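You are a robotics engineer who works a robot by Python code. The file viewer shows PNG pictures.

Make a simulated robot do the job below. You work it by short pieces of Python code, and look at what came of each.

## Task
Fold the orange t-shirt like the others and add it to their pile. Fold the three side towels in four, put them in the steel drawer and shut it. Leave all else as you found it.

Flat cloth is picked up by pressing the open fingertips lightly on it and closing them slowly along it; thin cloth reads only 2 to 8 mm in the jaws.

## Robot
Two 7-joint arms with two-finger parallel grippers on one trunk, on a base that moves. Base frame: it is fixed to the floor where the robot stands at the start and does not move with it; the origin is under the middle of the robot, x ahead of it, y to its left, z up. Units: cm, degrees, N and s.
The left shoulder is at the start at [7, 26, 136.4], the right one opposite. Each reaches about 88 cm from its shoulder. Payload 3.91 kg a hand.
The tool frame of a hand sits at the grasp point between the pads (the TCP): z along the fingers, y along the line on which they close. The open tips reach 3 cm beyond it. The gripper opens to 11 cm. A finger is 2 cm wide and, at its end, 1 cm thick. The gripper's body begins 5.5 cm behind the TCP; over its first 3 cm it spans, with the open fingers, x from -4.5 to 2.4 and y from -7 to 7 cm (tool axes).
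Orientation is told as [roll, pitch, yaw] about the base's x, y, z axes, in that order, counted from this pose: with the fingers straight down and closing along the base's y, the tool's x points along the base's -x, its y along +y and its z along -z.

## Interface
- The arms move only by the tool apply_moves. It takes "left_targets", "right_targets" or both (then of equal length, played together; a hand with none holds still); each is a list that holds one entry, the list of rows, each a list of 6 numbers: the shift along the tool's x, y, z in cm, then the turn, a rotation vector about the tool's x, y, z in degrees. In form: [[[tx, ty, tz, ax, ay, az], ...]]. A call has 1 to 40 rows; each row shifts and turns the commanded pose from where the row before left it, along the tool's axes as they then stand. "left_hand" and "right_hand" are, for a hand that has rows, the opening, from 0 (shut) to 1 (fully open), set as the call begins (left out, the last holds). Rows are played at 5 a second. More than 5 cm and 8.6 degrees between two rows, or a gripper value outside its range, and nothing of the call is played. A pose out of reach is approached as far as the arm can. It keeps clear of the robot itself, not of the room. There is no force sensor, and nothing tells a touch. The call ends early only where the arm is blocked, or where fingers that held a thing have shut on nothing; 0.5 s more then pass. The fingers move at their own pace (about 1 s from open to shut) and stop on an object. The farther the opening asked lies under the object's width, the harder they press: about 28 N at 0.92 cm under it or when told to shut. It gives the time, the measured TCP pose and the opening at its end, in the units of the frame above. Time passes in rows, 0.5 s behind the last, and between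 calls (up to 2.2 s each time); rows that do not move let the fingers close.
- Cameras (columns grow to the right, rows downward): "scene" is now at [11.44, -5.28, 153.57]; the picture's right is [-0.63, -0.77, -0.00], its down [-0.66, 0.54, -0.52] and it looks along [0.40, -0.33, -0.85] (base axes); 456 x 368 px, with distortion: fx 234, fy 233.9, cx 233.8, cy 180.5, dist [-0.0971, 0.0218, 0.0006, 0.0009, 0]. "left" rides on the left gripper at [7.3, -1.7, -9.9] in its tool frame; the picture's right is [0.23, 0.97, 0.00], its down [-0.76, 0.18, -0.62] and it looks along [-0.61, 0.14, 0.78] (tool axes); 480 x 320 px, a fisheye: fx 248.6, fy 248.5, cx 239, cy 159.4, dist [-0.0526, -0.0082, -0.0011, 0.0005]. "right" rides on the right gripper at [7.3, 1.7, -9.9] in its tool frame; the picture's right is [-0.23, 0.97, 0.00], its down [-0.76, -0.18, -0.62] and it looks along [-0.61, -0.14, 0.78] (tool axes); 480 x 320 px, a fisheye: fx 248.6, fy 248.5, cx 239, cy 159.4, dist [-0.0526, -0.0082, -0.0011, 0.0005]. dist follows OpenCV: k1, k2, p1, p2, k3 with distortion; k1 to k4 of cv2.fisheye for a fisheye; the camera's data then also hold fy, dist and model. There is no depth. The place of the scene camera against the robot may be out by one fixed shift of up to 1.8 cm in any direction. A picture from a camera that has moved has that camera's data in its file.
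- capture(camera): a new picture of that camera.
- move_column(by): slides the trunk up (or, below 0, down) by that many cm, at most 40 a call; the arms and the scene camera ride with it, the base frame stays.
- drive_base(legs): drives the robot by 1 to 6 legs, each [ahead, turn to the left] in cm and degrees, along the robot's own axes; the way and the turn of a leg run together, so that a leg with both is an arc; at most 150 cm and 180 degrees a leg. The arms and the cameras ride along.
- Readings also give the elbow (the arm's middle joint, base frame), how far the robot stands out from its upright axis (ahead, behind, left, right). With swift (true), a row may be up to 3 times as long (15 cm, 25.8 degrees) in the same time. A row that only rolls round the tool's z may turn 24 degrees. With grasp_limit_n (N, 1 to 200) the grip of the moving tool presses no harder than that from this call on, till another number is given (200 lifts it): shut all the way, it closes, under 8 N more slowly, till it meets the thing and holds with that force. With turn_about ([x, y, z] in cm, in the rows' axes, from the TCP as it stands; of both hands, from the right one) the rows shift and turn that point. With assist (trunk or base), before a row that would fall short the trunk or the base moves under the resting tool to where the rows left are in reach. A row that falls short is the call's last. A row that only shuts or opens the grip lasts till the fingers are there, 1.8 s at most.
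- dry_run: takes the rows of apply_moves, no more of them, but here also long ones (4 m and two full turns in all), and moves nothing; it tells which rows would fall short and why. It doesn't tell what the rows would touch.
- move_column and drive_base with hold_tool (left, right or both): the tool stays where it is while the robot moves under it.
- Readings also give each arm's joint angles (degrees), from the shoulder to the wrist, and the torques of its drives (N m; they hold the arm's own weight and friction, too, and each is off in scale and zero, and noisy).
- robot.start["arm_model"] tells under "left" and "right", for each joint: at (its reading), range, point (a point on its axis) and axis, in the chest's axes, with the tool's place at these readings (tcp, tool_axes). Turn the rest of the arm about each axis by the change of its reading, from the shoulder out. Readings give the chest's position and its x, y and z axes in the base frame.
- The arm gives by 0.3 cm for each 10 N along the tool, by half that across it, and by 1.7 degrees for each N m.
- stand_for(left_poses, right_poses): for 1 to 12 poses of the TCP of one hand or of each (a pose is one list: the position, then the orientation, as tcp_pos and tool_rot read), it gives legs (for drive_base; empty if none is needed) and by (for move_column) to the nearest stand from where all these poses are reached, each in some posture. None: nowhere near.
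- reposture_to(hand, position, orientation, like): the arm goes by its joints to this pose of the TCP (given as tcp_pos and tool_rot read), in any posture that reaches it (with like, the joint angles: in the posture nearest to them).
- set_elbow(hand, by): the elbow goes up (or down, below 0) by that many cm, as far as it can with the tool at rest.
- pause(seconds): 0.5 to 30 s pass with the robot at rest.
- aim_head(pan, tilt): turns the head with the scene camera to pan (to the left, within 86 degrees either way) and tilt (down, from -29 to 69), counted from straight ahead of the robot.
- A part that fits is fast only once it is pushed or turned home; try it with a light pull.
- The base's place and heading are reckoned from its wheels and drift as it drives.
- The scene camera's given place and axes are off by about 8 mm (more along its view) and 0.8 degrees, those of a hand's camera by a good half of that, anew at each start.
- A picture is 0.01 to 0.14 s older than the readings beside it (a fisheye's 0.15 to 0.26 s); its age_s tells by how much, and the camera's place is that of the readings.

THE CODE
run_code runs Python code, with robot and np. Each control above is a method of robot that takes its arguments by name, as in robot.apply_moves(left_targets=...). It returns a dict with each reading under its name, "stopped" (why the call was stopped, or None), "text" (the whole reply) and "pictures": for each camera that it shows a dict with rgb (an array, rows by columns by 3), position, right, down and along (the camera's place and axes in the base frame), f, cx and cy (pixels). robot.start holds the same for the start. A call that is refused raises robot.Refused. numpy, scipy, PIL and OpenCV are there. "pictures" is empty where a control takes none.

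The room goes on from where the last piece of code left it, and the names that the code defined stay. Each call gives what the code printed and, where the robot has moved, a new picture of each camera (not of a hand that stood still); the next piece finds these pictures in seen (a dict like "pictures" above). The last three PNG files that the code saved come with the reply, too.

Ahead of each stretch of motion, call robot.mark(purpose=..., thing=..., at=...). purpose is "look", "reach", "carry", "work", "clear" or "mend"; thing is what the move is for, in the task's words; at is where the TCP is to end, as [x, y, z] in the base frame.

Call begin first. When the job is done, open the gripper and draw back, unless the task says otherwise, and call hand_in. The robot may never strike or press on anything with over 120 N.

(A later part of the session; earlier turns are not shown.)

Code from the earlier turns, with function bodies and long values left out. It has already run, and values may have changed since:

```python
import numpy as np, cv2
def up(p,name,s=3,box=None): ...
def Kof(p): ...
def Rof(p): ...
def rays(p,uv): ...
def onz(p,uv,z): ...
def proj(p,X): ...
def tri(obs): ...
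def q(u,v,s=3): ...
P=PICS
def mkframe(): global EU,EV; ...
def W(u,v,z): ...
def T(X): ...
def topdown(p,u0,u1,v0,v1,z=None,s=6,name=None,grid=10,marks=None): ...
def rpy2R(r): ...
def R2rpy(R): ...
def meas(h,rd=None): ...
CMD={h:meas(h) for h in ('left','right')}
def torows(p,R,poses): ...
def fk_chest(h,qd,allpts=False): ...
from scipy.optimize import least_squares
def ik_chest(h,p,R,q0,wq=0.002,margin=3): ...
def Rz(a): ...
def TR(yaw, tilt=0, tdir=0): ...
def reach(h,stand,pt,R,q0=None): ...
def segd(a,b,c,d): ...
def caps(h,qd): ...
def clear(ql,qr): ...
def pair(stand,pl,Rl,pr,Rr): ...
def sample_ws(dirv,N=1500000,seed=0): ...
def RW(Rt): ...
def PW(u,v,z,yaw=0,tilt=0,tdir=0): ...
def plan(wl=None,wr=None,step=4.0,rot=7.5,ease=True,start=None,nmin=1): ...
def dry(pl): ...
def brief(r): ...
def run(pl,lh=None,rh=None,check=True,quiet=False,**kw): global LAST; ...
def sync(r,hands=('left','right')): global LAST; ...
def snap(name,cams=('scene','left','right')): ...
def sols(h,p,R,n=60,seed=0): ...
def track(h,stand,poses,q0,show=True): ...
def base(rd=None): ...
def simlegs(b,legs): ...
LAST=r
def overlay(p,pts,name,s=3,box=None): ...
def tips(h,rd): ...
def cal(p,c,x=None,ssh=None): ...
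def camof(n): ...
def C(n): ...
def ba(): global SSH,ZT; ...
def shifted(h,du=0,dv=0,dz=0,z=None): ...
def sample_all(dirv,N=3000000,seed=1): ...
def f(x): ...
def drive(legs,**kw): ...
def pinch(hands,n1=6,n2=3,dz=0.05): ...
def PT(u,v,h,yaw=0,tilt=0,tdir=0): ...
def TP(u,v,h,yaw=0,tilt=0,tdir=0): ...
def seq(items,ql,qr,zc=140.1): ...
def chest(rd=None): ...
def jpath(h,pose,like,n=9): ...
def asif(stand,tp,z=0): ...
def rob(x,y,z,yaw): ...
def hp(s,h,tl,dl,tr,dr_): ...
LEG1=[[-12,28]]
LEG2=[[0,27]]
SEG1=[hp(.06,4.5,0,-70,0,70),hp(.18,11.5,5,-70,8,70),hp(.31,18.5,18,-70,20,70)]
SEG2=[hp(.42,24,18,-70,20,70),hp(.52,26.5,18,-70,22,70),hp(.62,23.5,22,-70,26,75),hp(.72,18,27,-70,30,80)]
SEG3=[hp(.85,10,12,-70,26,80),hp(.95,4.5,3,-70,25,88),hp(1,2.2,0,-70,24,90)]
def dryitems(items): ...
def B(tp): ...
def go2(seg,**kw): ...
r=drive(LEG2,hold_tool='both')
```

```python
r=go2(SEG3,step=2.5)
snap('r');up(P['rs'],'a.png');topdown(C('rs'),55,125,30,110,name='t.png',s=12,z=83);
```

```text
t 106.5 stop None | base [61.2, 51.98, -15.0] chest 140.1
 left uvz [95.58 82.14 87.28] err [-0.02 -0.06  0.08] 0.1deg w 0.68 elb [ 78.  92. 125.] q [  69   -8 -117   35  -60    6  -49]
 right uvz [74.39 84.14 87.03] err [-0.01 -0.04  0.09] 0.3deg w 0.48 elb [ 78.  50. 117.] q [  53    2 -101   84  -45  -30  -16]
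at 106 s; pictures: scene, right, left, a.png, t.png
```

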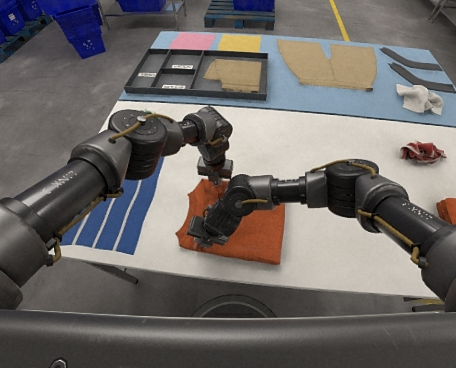

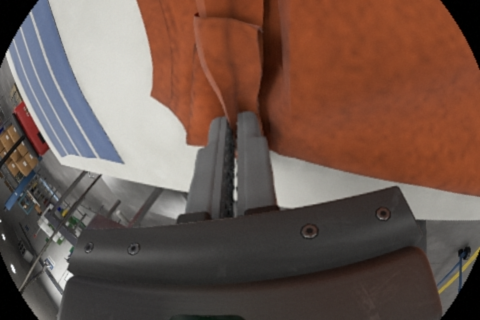

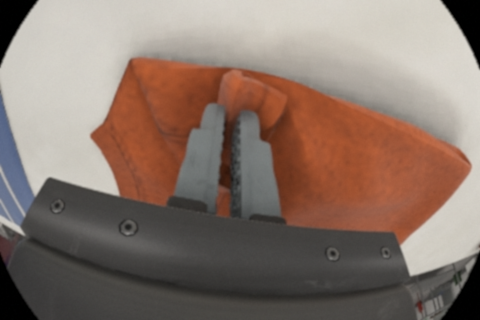

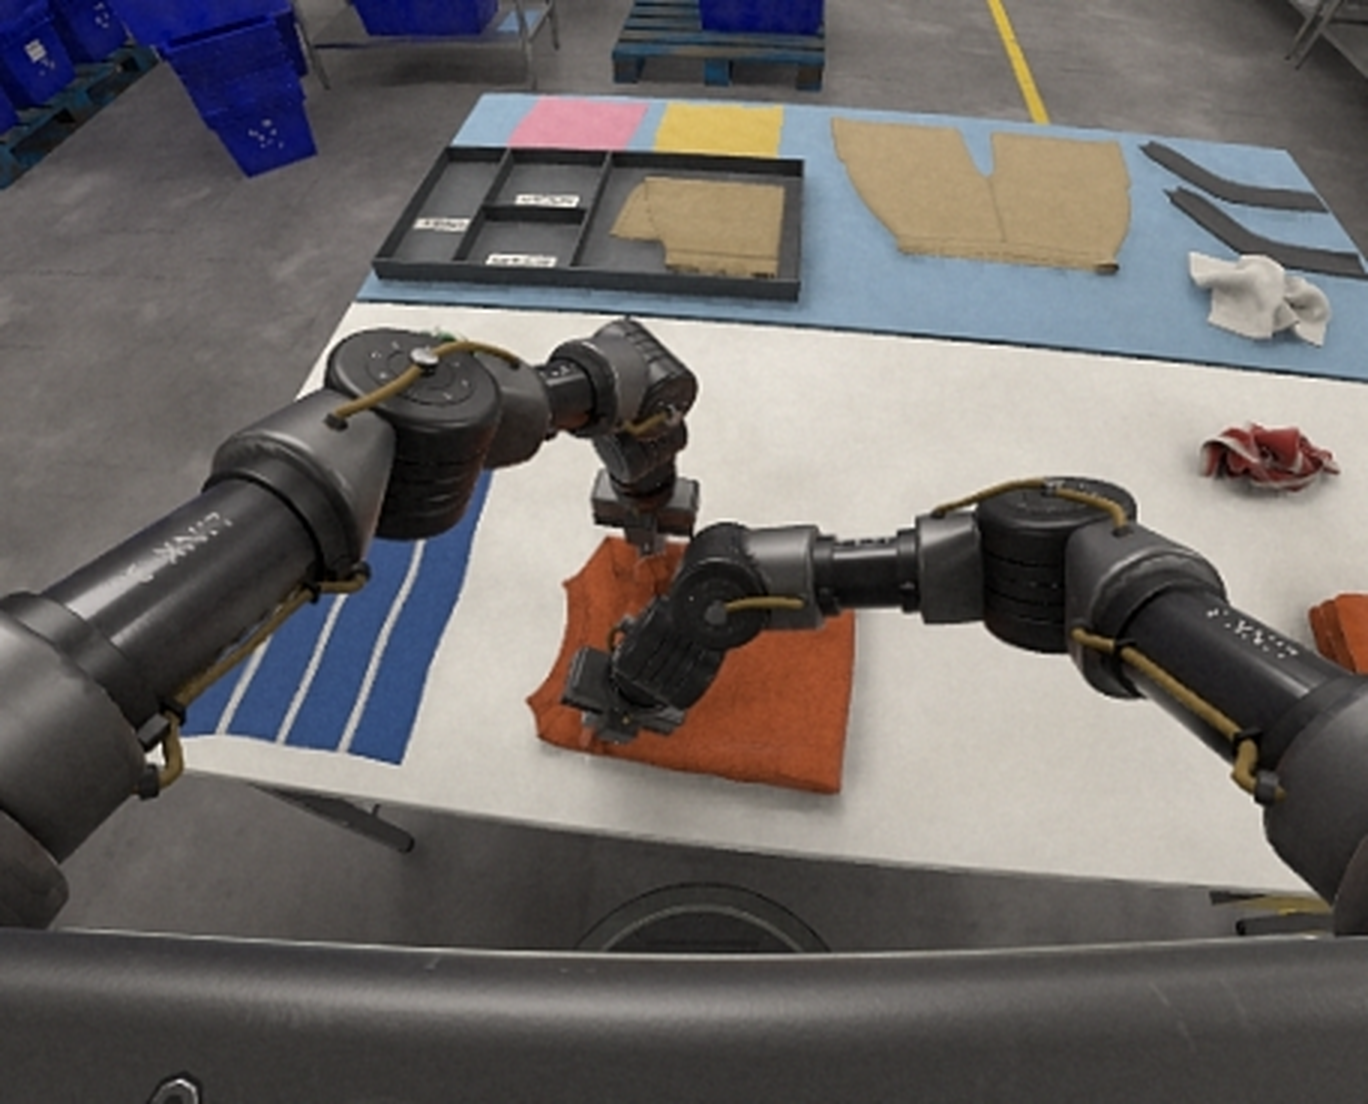

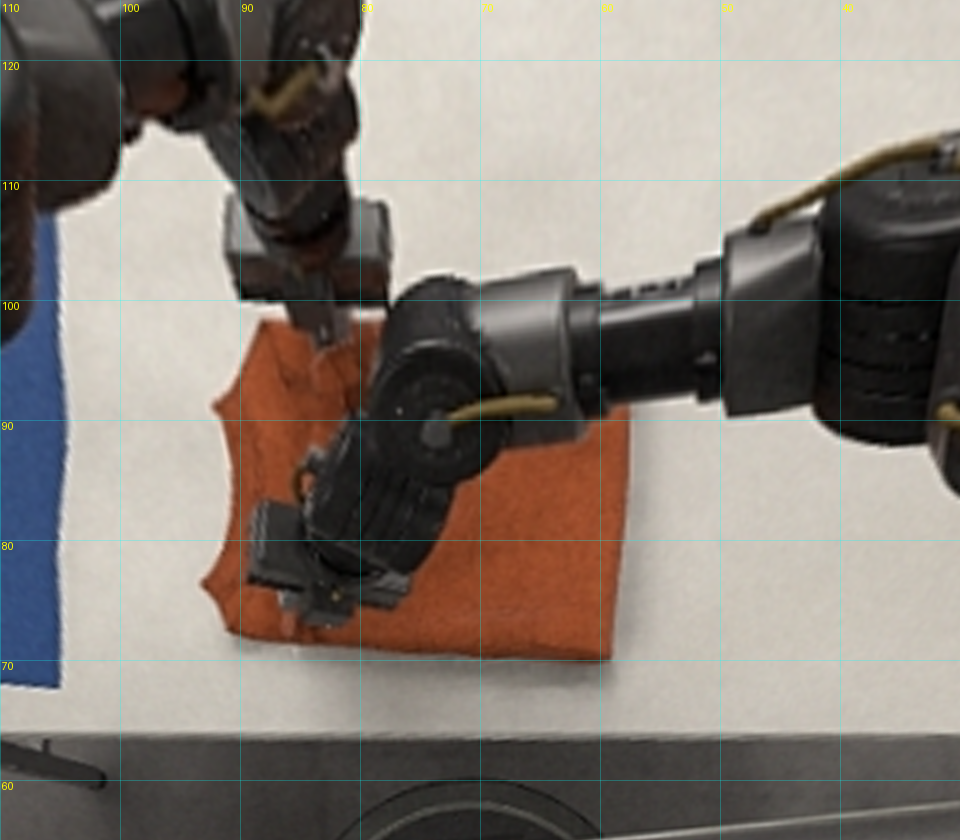

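```python
robot.mark(purpose='clear',thing='orange t-shirt',at=list(W(85,85,95)))
seg=[(TP(95.6,84,2.6,177,0),TP(74.4,86.8,2.6,177,26,90)),(TP(95.6,86.5,4.5,177,5,90),TP(74.2,87.6,5,177,28,90)),(TP(95,86,11,190,6,90),TP(73,82,11,190,20,90))]
pl=plan([B(x[0]) for x in seg],[B(x[1]) for x in seg],step=2.5)
for h in pl: pl[h]=[CMD[h]]*2+pl[h]
r=run(pl,lh=4.8,rh=4.8)
snap('s')
robot.mark(purpose='reach',thing='orange t-shirt (folded edge)',at=list(W(84,59,86)))
r=drive([[0,-27.5]])
snap('t');up(P['ts'],'a.png');topdown(C('ts'),60,110,40,100,name='t.png',s=16,z=83.2,grid=5);topdown(C('sl'),60,110,50,100,name='l.png',s=16,z=83.2,grid=5);
```

```text
t 109.0 stop None | base [61.2, 51.98, -15.0] chest 140.1
 left uvz [94.99 85.72 96.02] err [-0.01  0.03  0.04] 0.2deg w 4.83 elb [ 80.  99. 131.] q [  78    1 -107   57  -73   -5  -28]
 right uvz [73.06 80.88 95.84] err [ 0.06 -0.1   0.02] 0.0deg w 4.76 elb [ 82.  50. 123.] q [ 64   3 -99 103 -64 -32  -5]
t 110.9 stop None | base [61.02, 52.04, -42.9] chest 140.1
 left uvz [95.67 57.5  95.96] err [0. 0. 0.] 0.0deg w 4.83 elb [ 88.  76. 131.] q [  78    1 -108   57  -73   -5  -28]
 right uvz [74.07 63.69 95.81] err [0. 0. 0.] 0.0deg w 4.76 elb [ 67.  32. 123.] q [ 63   3 -98 102 -64 -32  -5]
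base [ 38.56  70.32 -22.1 ]
at 111 s; pictures: scene, right, left, a.png, t.png, l.png
```

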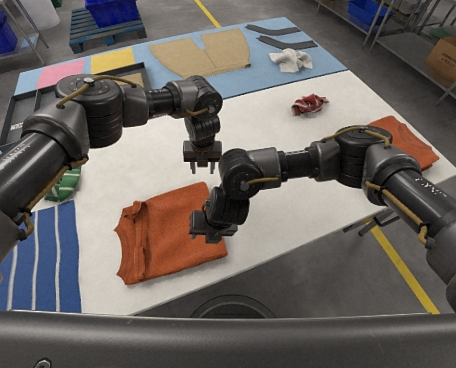

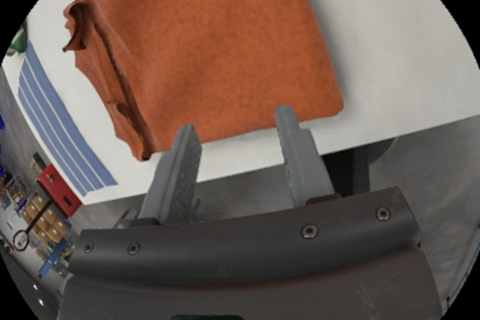

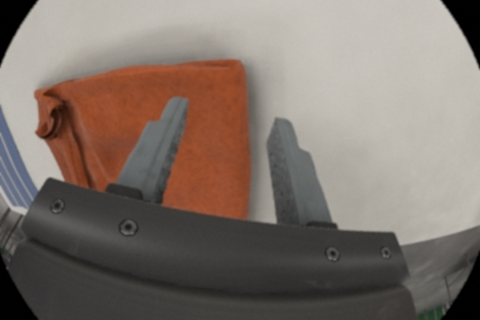

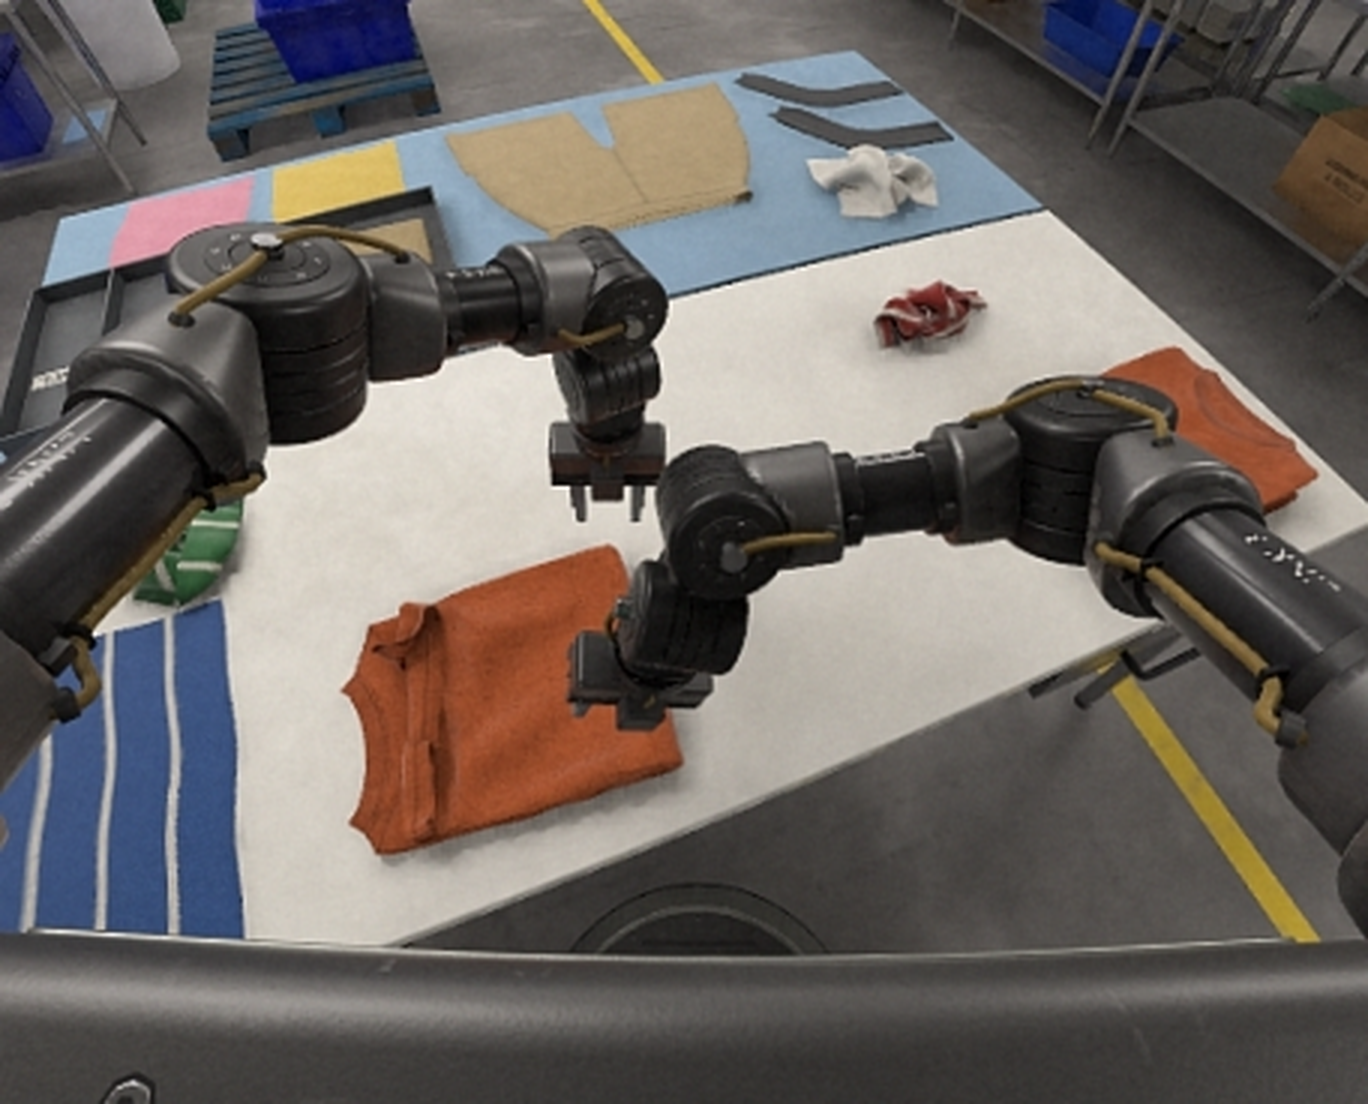

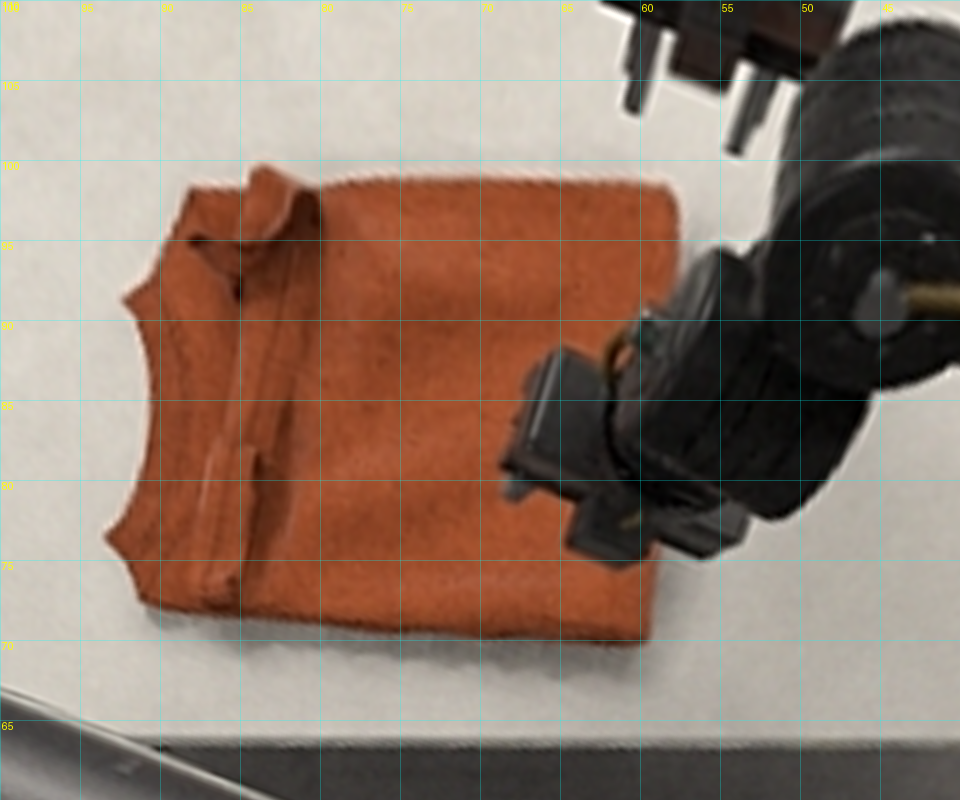

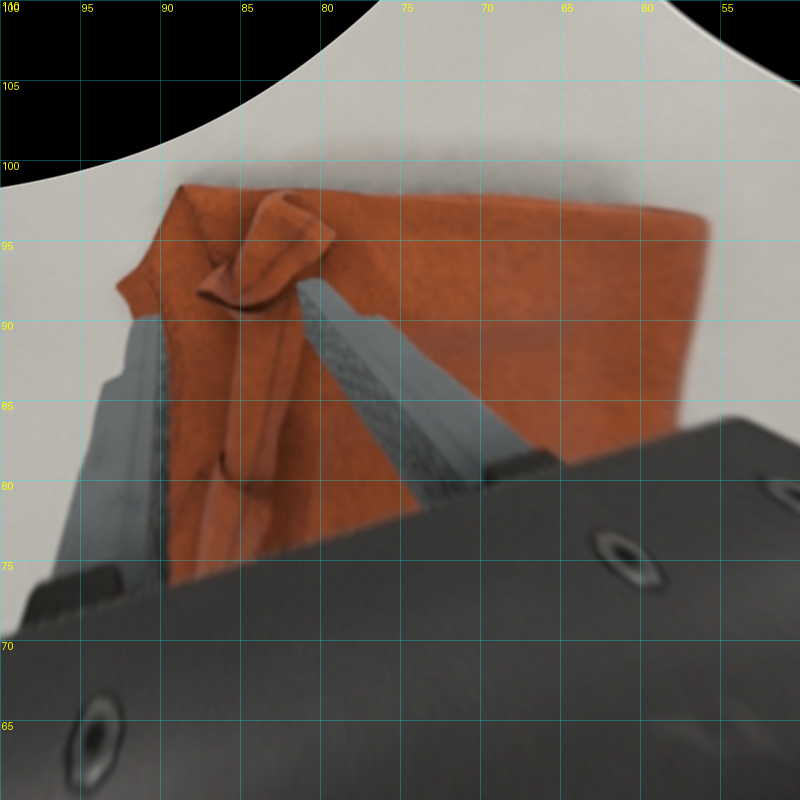

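```python
print('far corner',tri([(C('tl'),(243,61)),(C('ts'),q(617,546))]),T(tri([(C('tl'),(243,61)),(C('ts'),q(617,546))])[0]))
print('near corner',T(tri([(C('tr'),(343,112)),(C('ts'),q(683,765))])[0]))
print(T(onz(C('tl'),[(246,75),(249,110),(250,150),(248,200)],83.2)))
print(T(onz(C('tr'),[(343,105),(335,75),(322,35),(310,3)],83.2)))
# pile from two views
for nm,a,b in [('far fold corner',('ks',q(739,404)),('cs',(340+14.5,135+14.0))),('far neck tip',('ks',q(897,303)),('cs',(340+96.5,135+23.8))),('near fold corner',('ks',q(893,505)),('cs',(340+38.5,135+74.5)))]:
    X,e=tri([(C(a[0]),a[1]),(C(b[0]),b[1])]);print(nm,T(X),e)
topdown(C('ks'),60,110,-45,10,name='t.png',s=16,z=87,grid=5);topdown(C('cs'),60,110,-45,10,name='a.png',s=16,z=87,grid=5);
```

```text
far corner (array([111.29,  19.33,  84.07]), [0.06, 0.06]) [97.17 57.6  84.07]
near corner [69.42 59.66 84.35]
[[95.62 57.57 83.2 ]
 [92.02 57.55 83.2 ]
 [87.34 57.74 83.2 ]
 [79.8  58.43 83.2 ]]
[[69.57 59.58 83.2 ]
 [72.58 59.23 83.2 ]
 [76.36 58.79 83.2 ]
 [79.35 58.4  83.2 ]]
far fold corner [95.76  0.26 87.9 ] [0.09, 0.09]
far neck tip [ 91.97 -34.25  86.17] [0.24, 0.24]
near fold corner [73.1  -5.24 80.34] [0.27, 0.27]
at 111 s; pictures: t.png, a.png
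```

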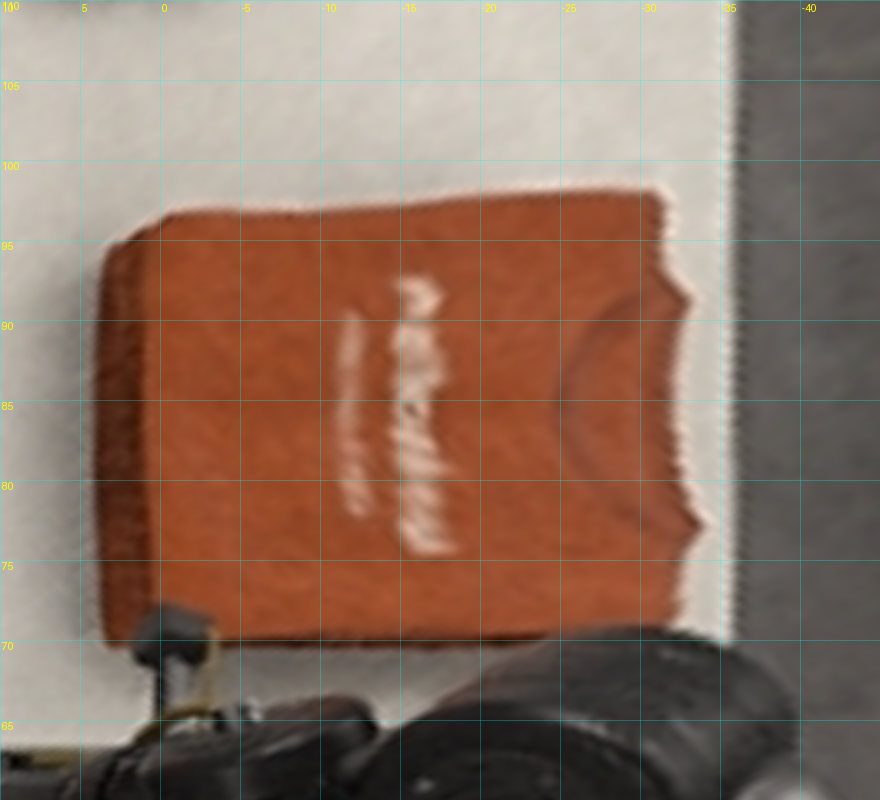

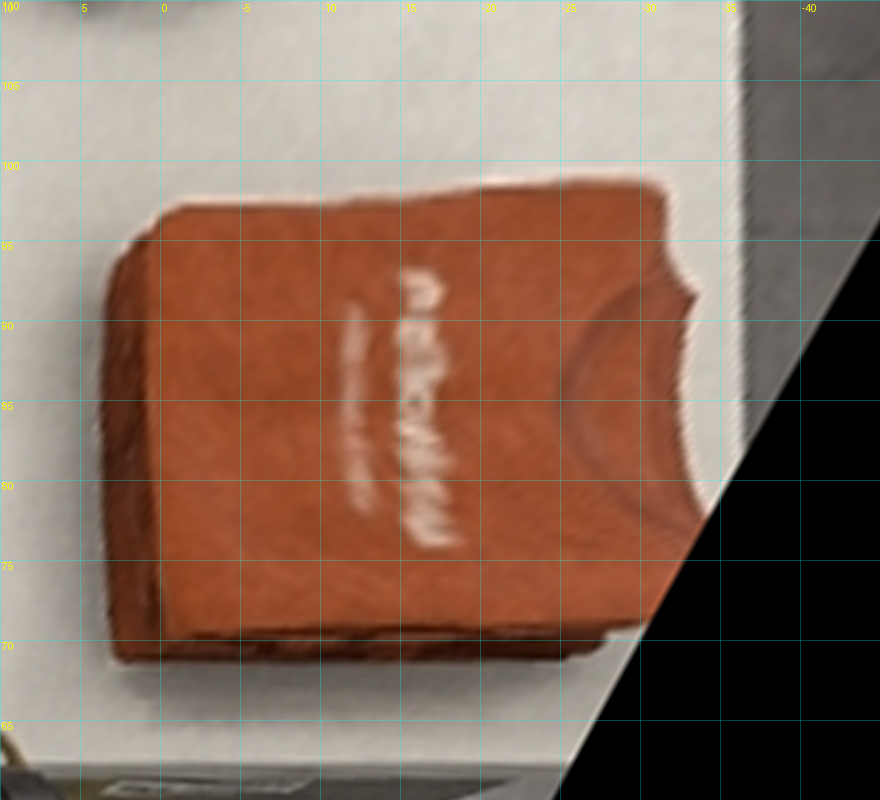

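```python
b0=base();LEG=[[4,-55],[26.5,0],[12,25]];b1=simlegs(b0,LEG)[-1];print(b1)
FG=(93.6,59.15);NG=(73.2,60.75)
APP=[(TP(93.6,58.2,4,178,16,88),TP(73.2,59.8,4,175,16,85)),(TP(*FG,0.45,178,16,88),TP(*NG,0.45,175,16,85))]
LIFT=[(TP(93.6,59.5,8,178,10,88),TP(73.2,61,8,176,10,85)),(TP(93.6,59.5,20,178,0,88),TP(73.2,60.5,20,176,5,0)),(TP(93.6,58.5,33,178,18,-40),TP(73.2,58.5,33,178,22,0)),(TP(94.5,56,39,185,30,-45),TP(75,50,39,188,30,-25))]
def lay(v,h,tl,tr): 
    du=-v*0.033
    return (TP(93.9+du,v+.3,h,181,tl,-90),TP(73.5+du,v-.3,h,181,tr,-90))
LAY=[lay(-36.5,38.5,62,55),lay(-35,34,60,52),lay(-25,26,52,42),lay(-14,16.5,42,32),lay(-6,9.5,35,25),lay(-2.5,7,35,25)]
print(dryitems([(b0,x) for x in APP+LIFT]+[(b1,x) for x in LAY]))
seq([(tuple(b),(x[0],),(x[1],)) for b,x in []],0,0)
ql,qr=np.array(LAST['left_joint angles']),np.array(LAST['right_joint angles'])
for b,x in [(b0,x) for x in APP+LIFT]+[(b1,x) for x in LAY]:
    (ql,el,al),=track('left',tuple(b)+(140.1,),[x[0]],ql,False);(qr,er,ar),=track('right',tuple(b)+(140.1,),[x[1]],qr,False)
    print(x[0][0].round(0),ql.round(0),'%.1f %.1f'%(el,al),qr.round(0),'%.1f %.1f'%(er,ar),'clr %.0f'%clear(ql,qr))
```

```text
[ 52.08  30.8  -52.1 ]
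left hand would fall short: row 2 (row 2: joint 3 at its end (1 is at the shoulder); short by 1.9 cm and 0.0 degrees; another posture of the arm reaches the last pose; with assist the robot looks for a place from which the rows are in reach)
[94. 57. 89.] [ 50.  -7. -33.  30. -72. -79. -63.] 0.5 2.2 [  61.    6. -104.   92.  -57.  -22.  -29.] 0.0 0.0 clr 5
[94. 58. 85.] [ 43.  -7. -29.  35. -47. -86. -89.] 0.1 0.5 [  58.    4. -107.   85.  -53.  -22.  -34.] 0.0 0.0 clr 5
[94. 59. 93.] [ 48.  -7. -15.  36. -82. -92. -62.] 1.5 0.5 [  67.    0. -104.   95.  -67.  -22.  -17.] 0.0 0.0 clr 6
[ 94.  60. 105.] [ 71.  -7.  -4.   4. -82. -87. -70.] 5.5 14.1 [  83.   -7. -102.  110.  -82.  -15.    9.] 0.1 0.6 clr 8
[ 93.  59. 118.] [  81.   -7.   20.    4.  -82. -105.  -73.] 10.9 24.5 [106.  -7. -97. 134. -82. -14.  31.] 0.3 1.2 clr 13
[ 93.  57. 124.] [ 88.  -7.  18.   4. -82. -98. -67.] 12.0 27.8 [ 121.   -5. -102.  138.  -82.   -7.   22.] 0.0 0.0 clr 16
[ 95. -34. 122.] [ 56.  -7. -22.  61. -35. -46. -59.] 0.0 0.0 [ 116.   -1. -139.   96.  -75.  -21.  -49.] 0.0 0.0 clr 5
[ 95. -32. 118.] [ 52.  -6. -23.  63. -34. -45. -60.] 0.0 0.0 [ 112.   -1. -139.   95.  -74.  -22.  -47.] 0.0 0.0 clr 5
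[ 95. -22. 110.] [ 39.  -0. -20.  81. -47. -55. -51.] 0.0 0.0 [ 105.   -6. -135.  102.  -76.  -19.  -34.] 0.0 0.0 clr 5
[ 94. -12. 101.] [ 26.   6. -17.  92. -60. -59. -44.] 0.0 0.0 [  89.   -7. -126.  102.  -82.  -24.  -29.] 0.2 1.1 clr 6
[94. -4. 94.] [ 17.  11. -17.  96. -61. -60. -43.] 0.0 0.0 [  76.   -7. -121.   97.  -82.  -31.  -31.] 0.6 3.3 clr 6
[94. -0. 91.] [ 11.  14. -17.  99. -56. -57. -48.] 0.0 0.0 [  70.   -7. -119.   95.  -82.  -36.  -33.] 1.1 6.2 clr 7
at 111 s; pictures: scene
```

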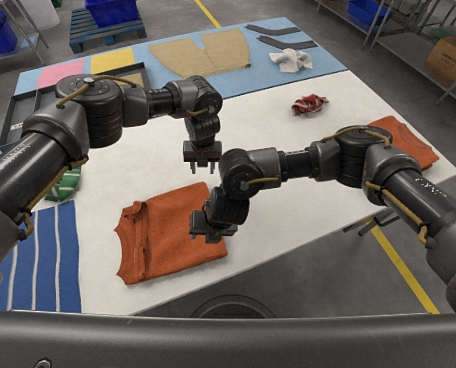

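```python
LIFT=[(TP(93.6,59.5,8,178,10,88),TP(73.2,61,8,176,14,85)),(TP(93.6,58,20,178,0,88),TP(73.2,58.5,20,176,10,60)),(TP(93.6,55,33,178,18,-40),TP(73.2,55,33,178,22,10)),(TP(94.5,52,39,185,30,-45),TP(75,46,39,188,30,-25))]
for leg in ([0,-4],[0,-7],[2,-5],[3,-7]):
    bb=simlegs(b0,[leg])[-1]
    print(leg,dryitems([(bb,x) for x in APP+LIFT])[:200])
bb=simlegs(b0,[[0,-6]])[-1]
LAY=[lay(-36.5,38.5,62,50),lay(-35,34,60,46),lay(-25,26,52,36),lay(-14,16.5,42,26),lay(-6,9.5,32,20),lay(-2.5,7,28,18)]
for b1 in [(52,30.8,-52),(51,30,-48),(50,27,-48),(50,30,-45),(49,25,-50)]:
    print(b1,dryitems([(bb,x) for x in APP+LIFT]+[(b1,x) for x in LAY])[:200])
```

```text
[0, -4] every row is in reach
[0, -7] every row is in reach
[2, -5] every row is in reach
[3, -7] every row is in reach
(52, 30.8, -52) every row is in reach
(51, 30, -48) every row is in reach
(50, 27, -48) every row is in reach
(50, 30, -45) every row is in reach
(49, 25, -50) every row is in reach
at 111 s; pictures: scene
```

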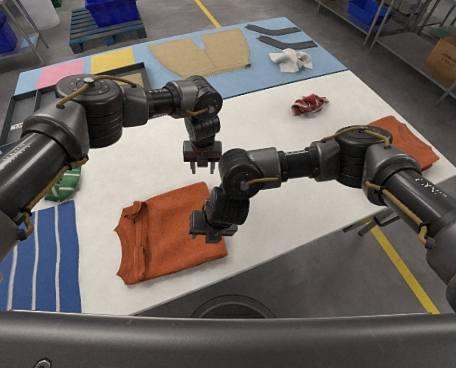

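```python
r=drive([[1,-6]])
r=go2(APP,step=2.6,lh=4.6,rh=4.6)
snap('u0');up(P['u0l'],'l.png',4,(110,30,370,230));up(P['u0r'],'r.png',4,(110,30,370,230))
```

```text
t 112.5 stop None | base [61.83, 51.37, -49.2] chest 140.1
 left uvz [94.75 50.92 95.98] err [0. 0. 0.] 0.0deg w 4.83 elb [ 89.  70. 131.] q [  78    1 -108   57  -73   -5  -28]
 right uvz [73.98 59.37 95.82] err [0. 0. 0.] 0.0deg w 4.76 elb [ 64.  29. 123.] q [ 63   3 -98 102 -64 -32  -5]
base [ 39.56  69.98 -28.4 ]
t 114.2 stop None | base [61.82, 51.37, -49.2] chest 140.1
 left uvz [93.57 58.28 85.8 ] err [ 0.   -0.05  0.47] 0.4deg w 4.45 elb [ 86.  69. 124.] q [  67   -3 -116   40  -72   -2  -15]
 right uvz [73.12 59.9  85.79] err [-0.01 -0.03  0.46] 0.4deg w 4.76 elb [ 63.  33. 119.] q [  58   -2 -107   81  -55  -21  -37]
at 114 s; pictures: scene, right, left, l.png, r.png
```

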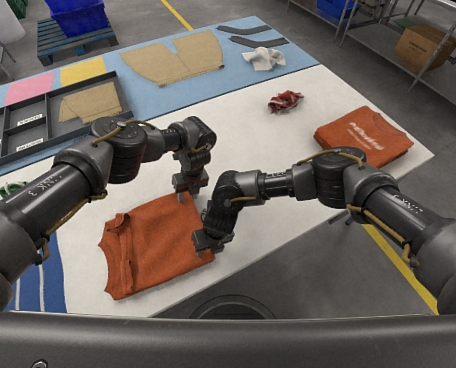

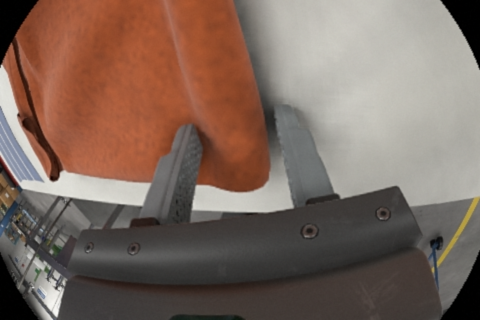

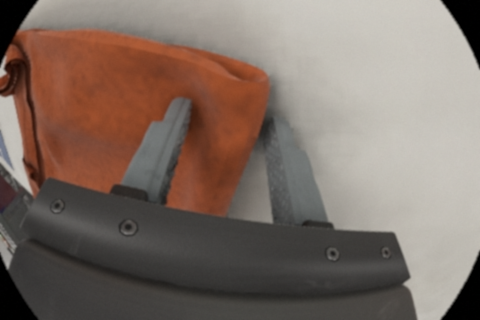

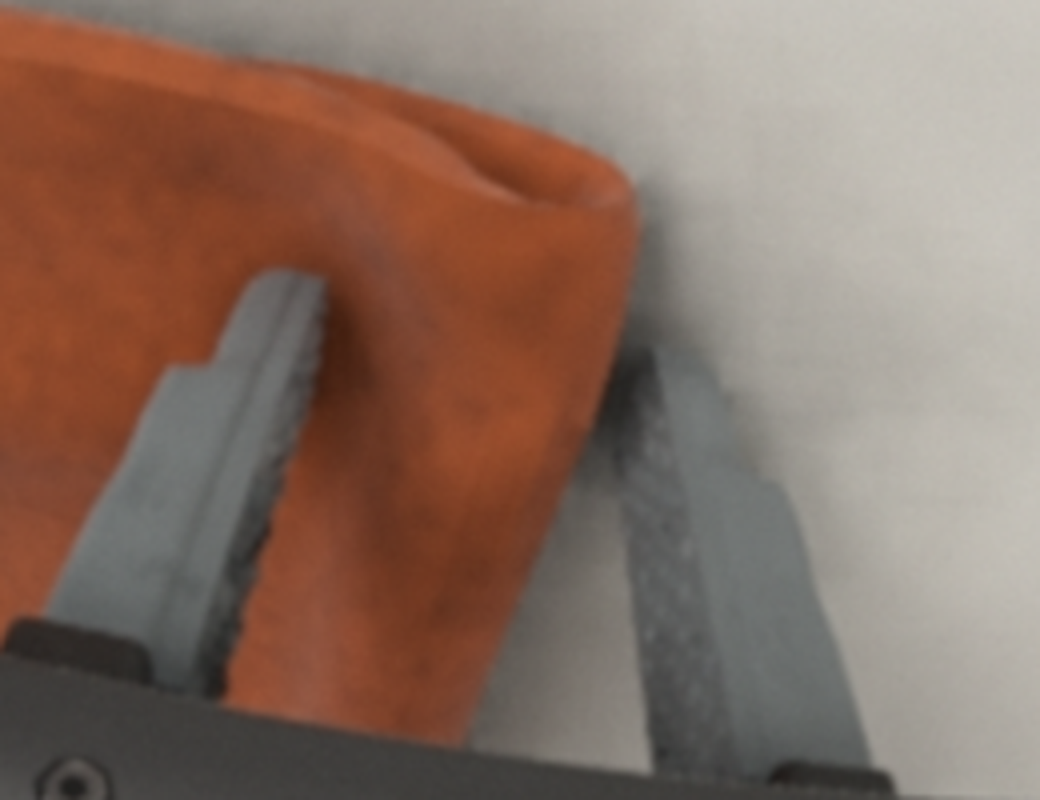

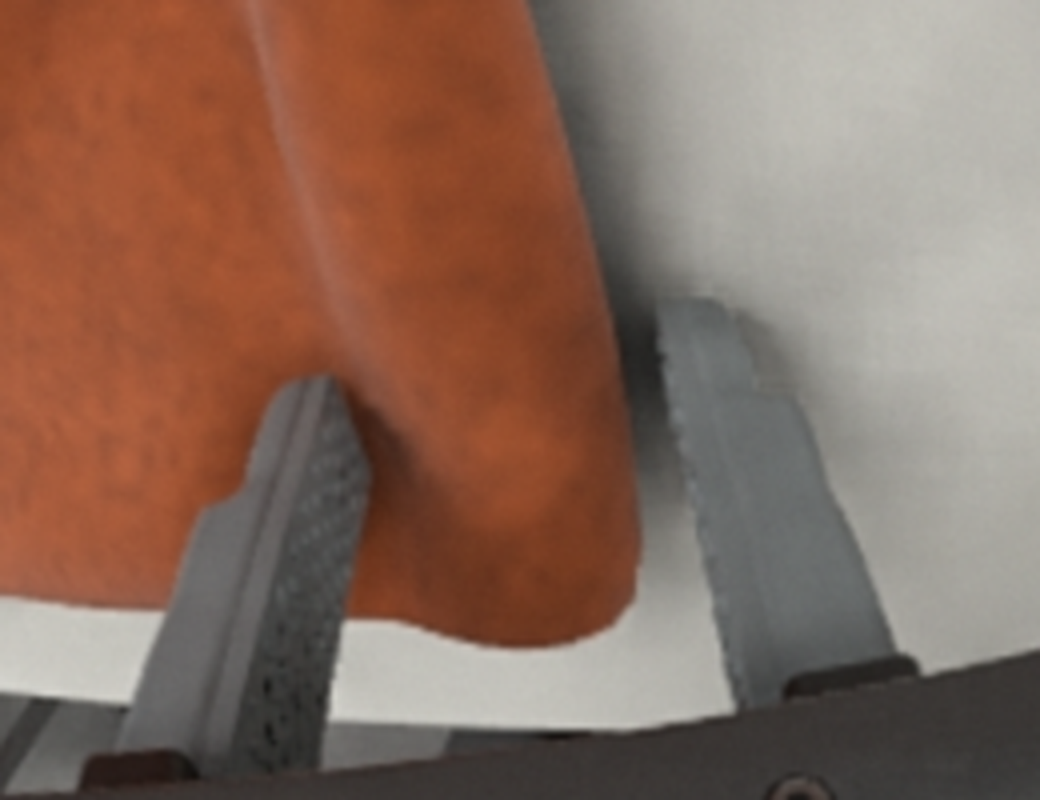

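```python
for h in ('left','right'): pass
run({h:[shifted(h,dz=.1)]*6 for h in ('left','right')},lh=0,rh=0,grasp_limit_n=7,check=False)
r=run({h:[CMD[h]]*3 for h in ('left','right')},lh=0,rh=0,grasp_limit_n=200,check=False)
snap('u');up(P['ul'],'l.png',4,(110,30,370,230));up(P['ur'],'r.png',4,(110,30,370,230))
```

```text
t 115.9 stop None | base [61.82, 51.38, -49.2] chest 140.0
 left uvz [93.6  58.41 85.57] err [0.03 0.09 0.14] 0.1deg w 2.52 elb [ 86.  69. 124.] q [  67   -3 -116   40  -72   -2  -15]
 right uvz [73.12 60.01 85.57] err [-0.01  0.08  0.14] 0.2deg w 2.96 elb [ 63.  33. 119.] q [  57   -2 -107   81  -55  -21  -37]
t 117.1 stop None | base [61.82, 51.38, -49.2] chest 140.0
 left uvz [93.62 58.47 85.79] err [0.05 0.14 0.36] 0.2deg w 0.71 elb [ 86.  69. 124.] q [  67   -3 -116   40  -72   -2  -15]
 right uvz [73.1  60.06 85.7 ] err [-0.03  0.14  0.27] 0.4deg w 0.85 elb [ 63.  33. 119.] q [  57   -2 -106   81  -55  -21  -37]
at 117 s; pictures: scene, right, left, l.png, r.png
```

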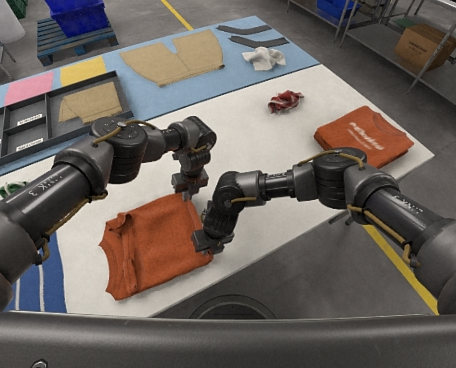

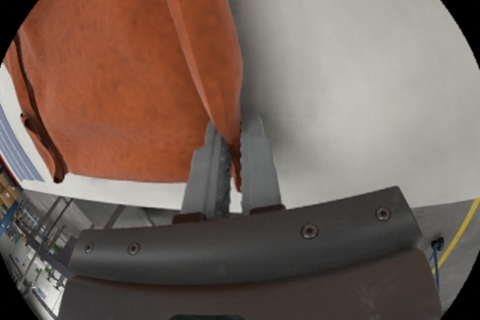

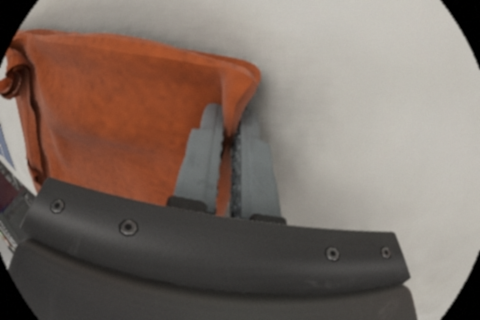

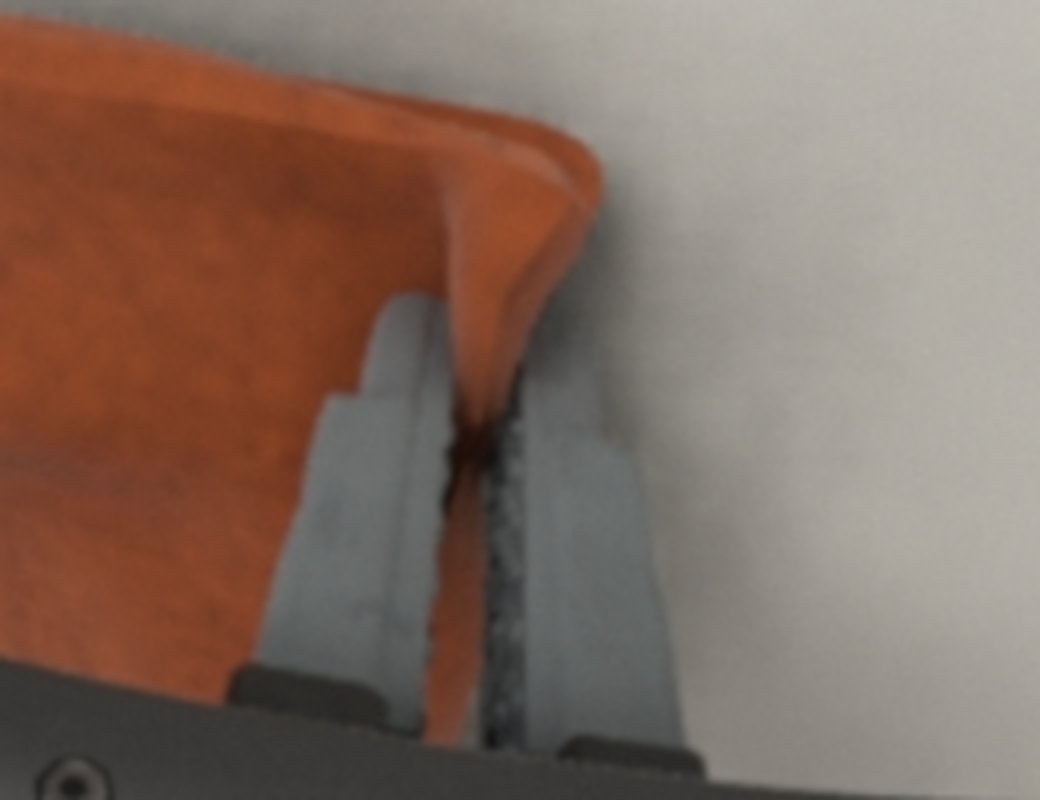

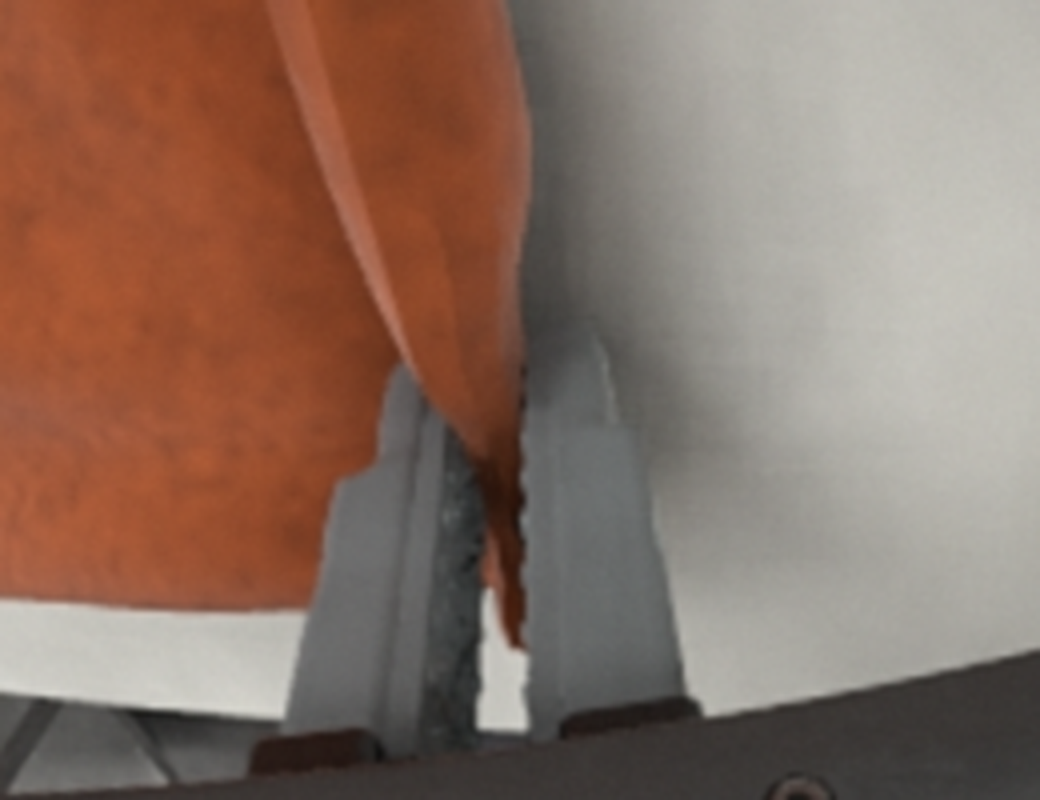

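```python
robot.mark(purpose='carry',thing='folded orange t-shirt to the pile',at=list(W(84,-2,91)))
r=go2(LIFT,step=2.6)
snap('v');up(P['vs'],'a.png')
```

```text
t 121.4 stop None | base [61.82, 51.38, -49.2] chest 140.2
 left uvz [ 93.52  53.12 123.57] err [ 0.08  0.06 -0.03] 0.3deg w 0.68 elb [ 94.  83. 152.] q [ 110   22 -103  115  -70  -15   36]
 right uvz [ 73.69  46.64 123.58] err [ 0.05  0.   -0.02] 0.2deg w 0.71 elb [ 63.  35. 162.] q [ 127   -5 -110  136  -70  -11   12]
at 122 s; pictures: scene, right, left, a.png
```

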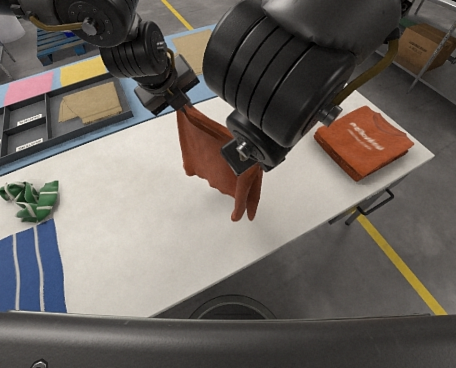

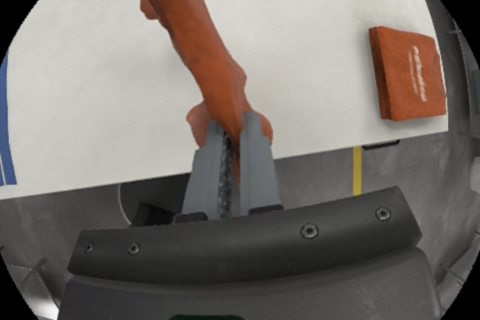

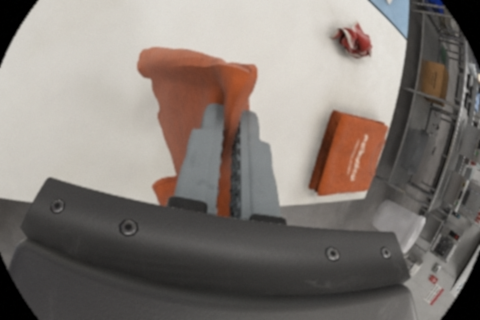

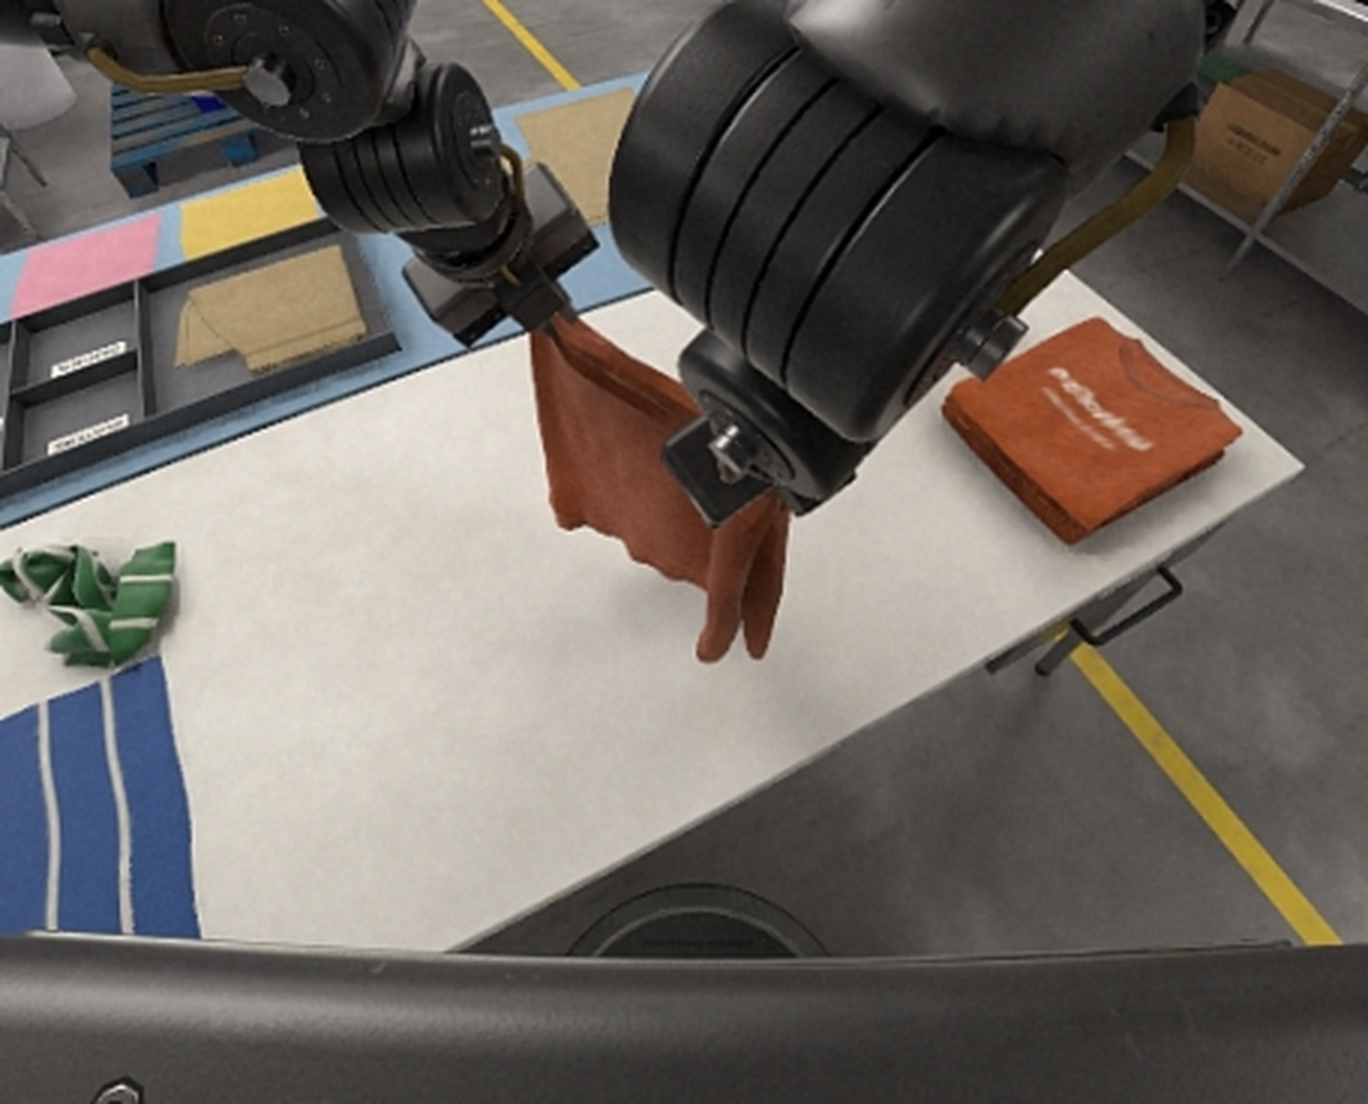

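```python
r=robot.move_column(by=2.5);sync(r)
b0=base()
def f(x): return simlegs(b0,[[4,x[0]],[x[1],0],[13,x[2]]])[-1]-[50.5,29,-48]
s=least_squares(f,[-50,25,30]).x;legs=[[4,s[0]],[s[1],0],[13,s[2]]];print(legs)
tr=simlegs(b0,legs);print('column max u',max((u-5.7*np.cos(np.radians(h))+10.8*abs(np.sin(np.radians(h)))) for u,v,h in tr))
r=drive(legs)
snap('w');up(P['ws'],'a.png');topdown(C('ws'),55,110,-45,10,name='t.png',s=14,z=87,grid=5);
```

```text
t 124.7 stop None | base [61.82, 51.38, -49.2] chest 142.6
 left uvz [ 93.53  53.13 126.  ] err [0. 0. 0.] 0.0deg w 0.68 elb [ 94.  83. 154.] q [ 110   22 -103  115  -70  -15   36]
 right uvz [ 73.74  46.75 126.05] err [0. 0. 0.] 0.0deg w 0.71 elb [ 63.  35. 164.] q [ 127   -5 -110  136  -70  -10   12]
[[4, np.float64(-54.163582003833305)], [np.float64(26.400306258278103), 0], [13, np.float64(34.563582003841724)]]
column max u 55.11725807189073
t 131.0 stop None | base [57.18, 9.67, -69.0] chest 142.6
 left uvz [ 95.06  -4.87 126.16] err [0. 0. 0.] 0.0deg w 0.65 elb [105.  23. 154.] q [ 110   22 -103  115  -71  -15   36]
 right uvz [ 74.22  -4.21 126.09] err [0. 0. 0.] 0.0deg w 0.71 elb [ 61. -12. 164.] q [ 127   -5 -110  136  -70  -11   12]
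base [ 50.02  29.34 -48.2 ]
at 131 s; pictures: scene, right, left, a.png, t.png
```

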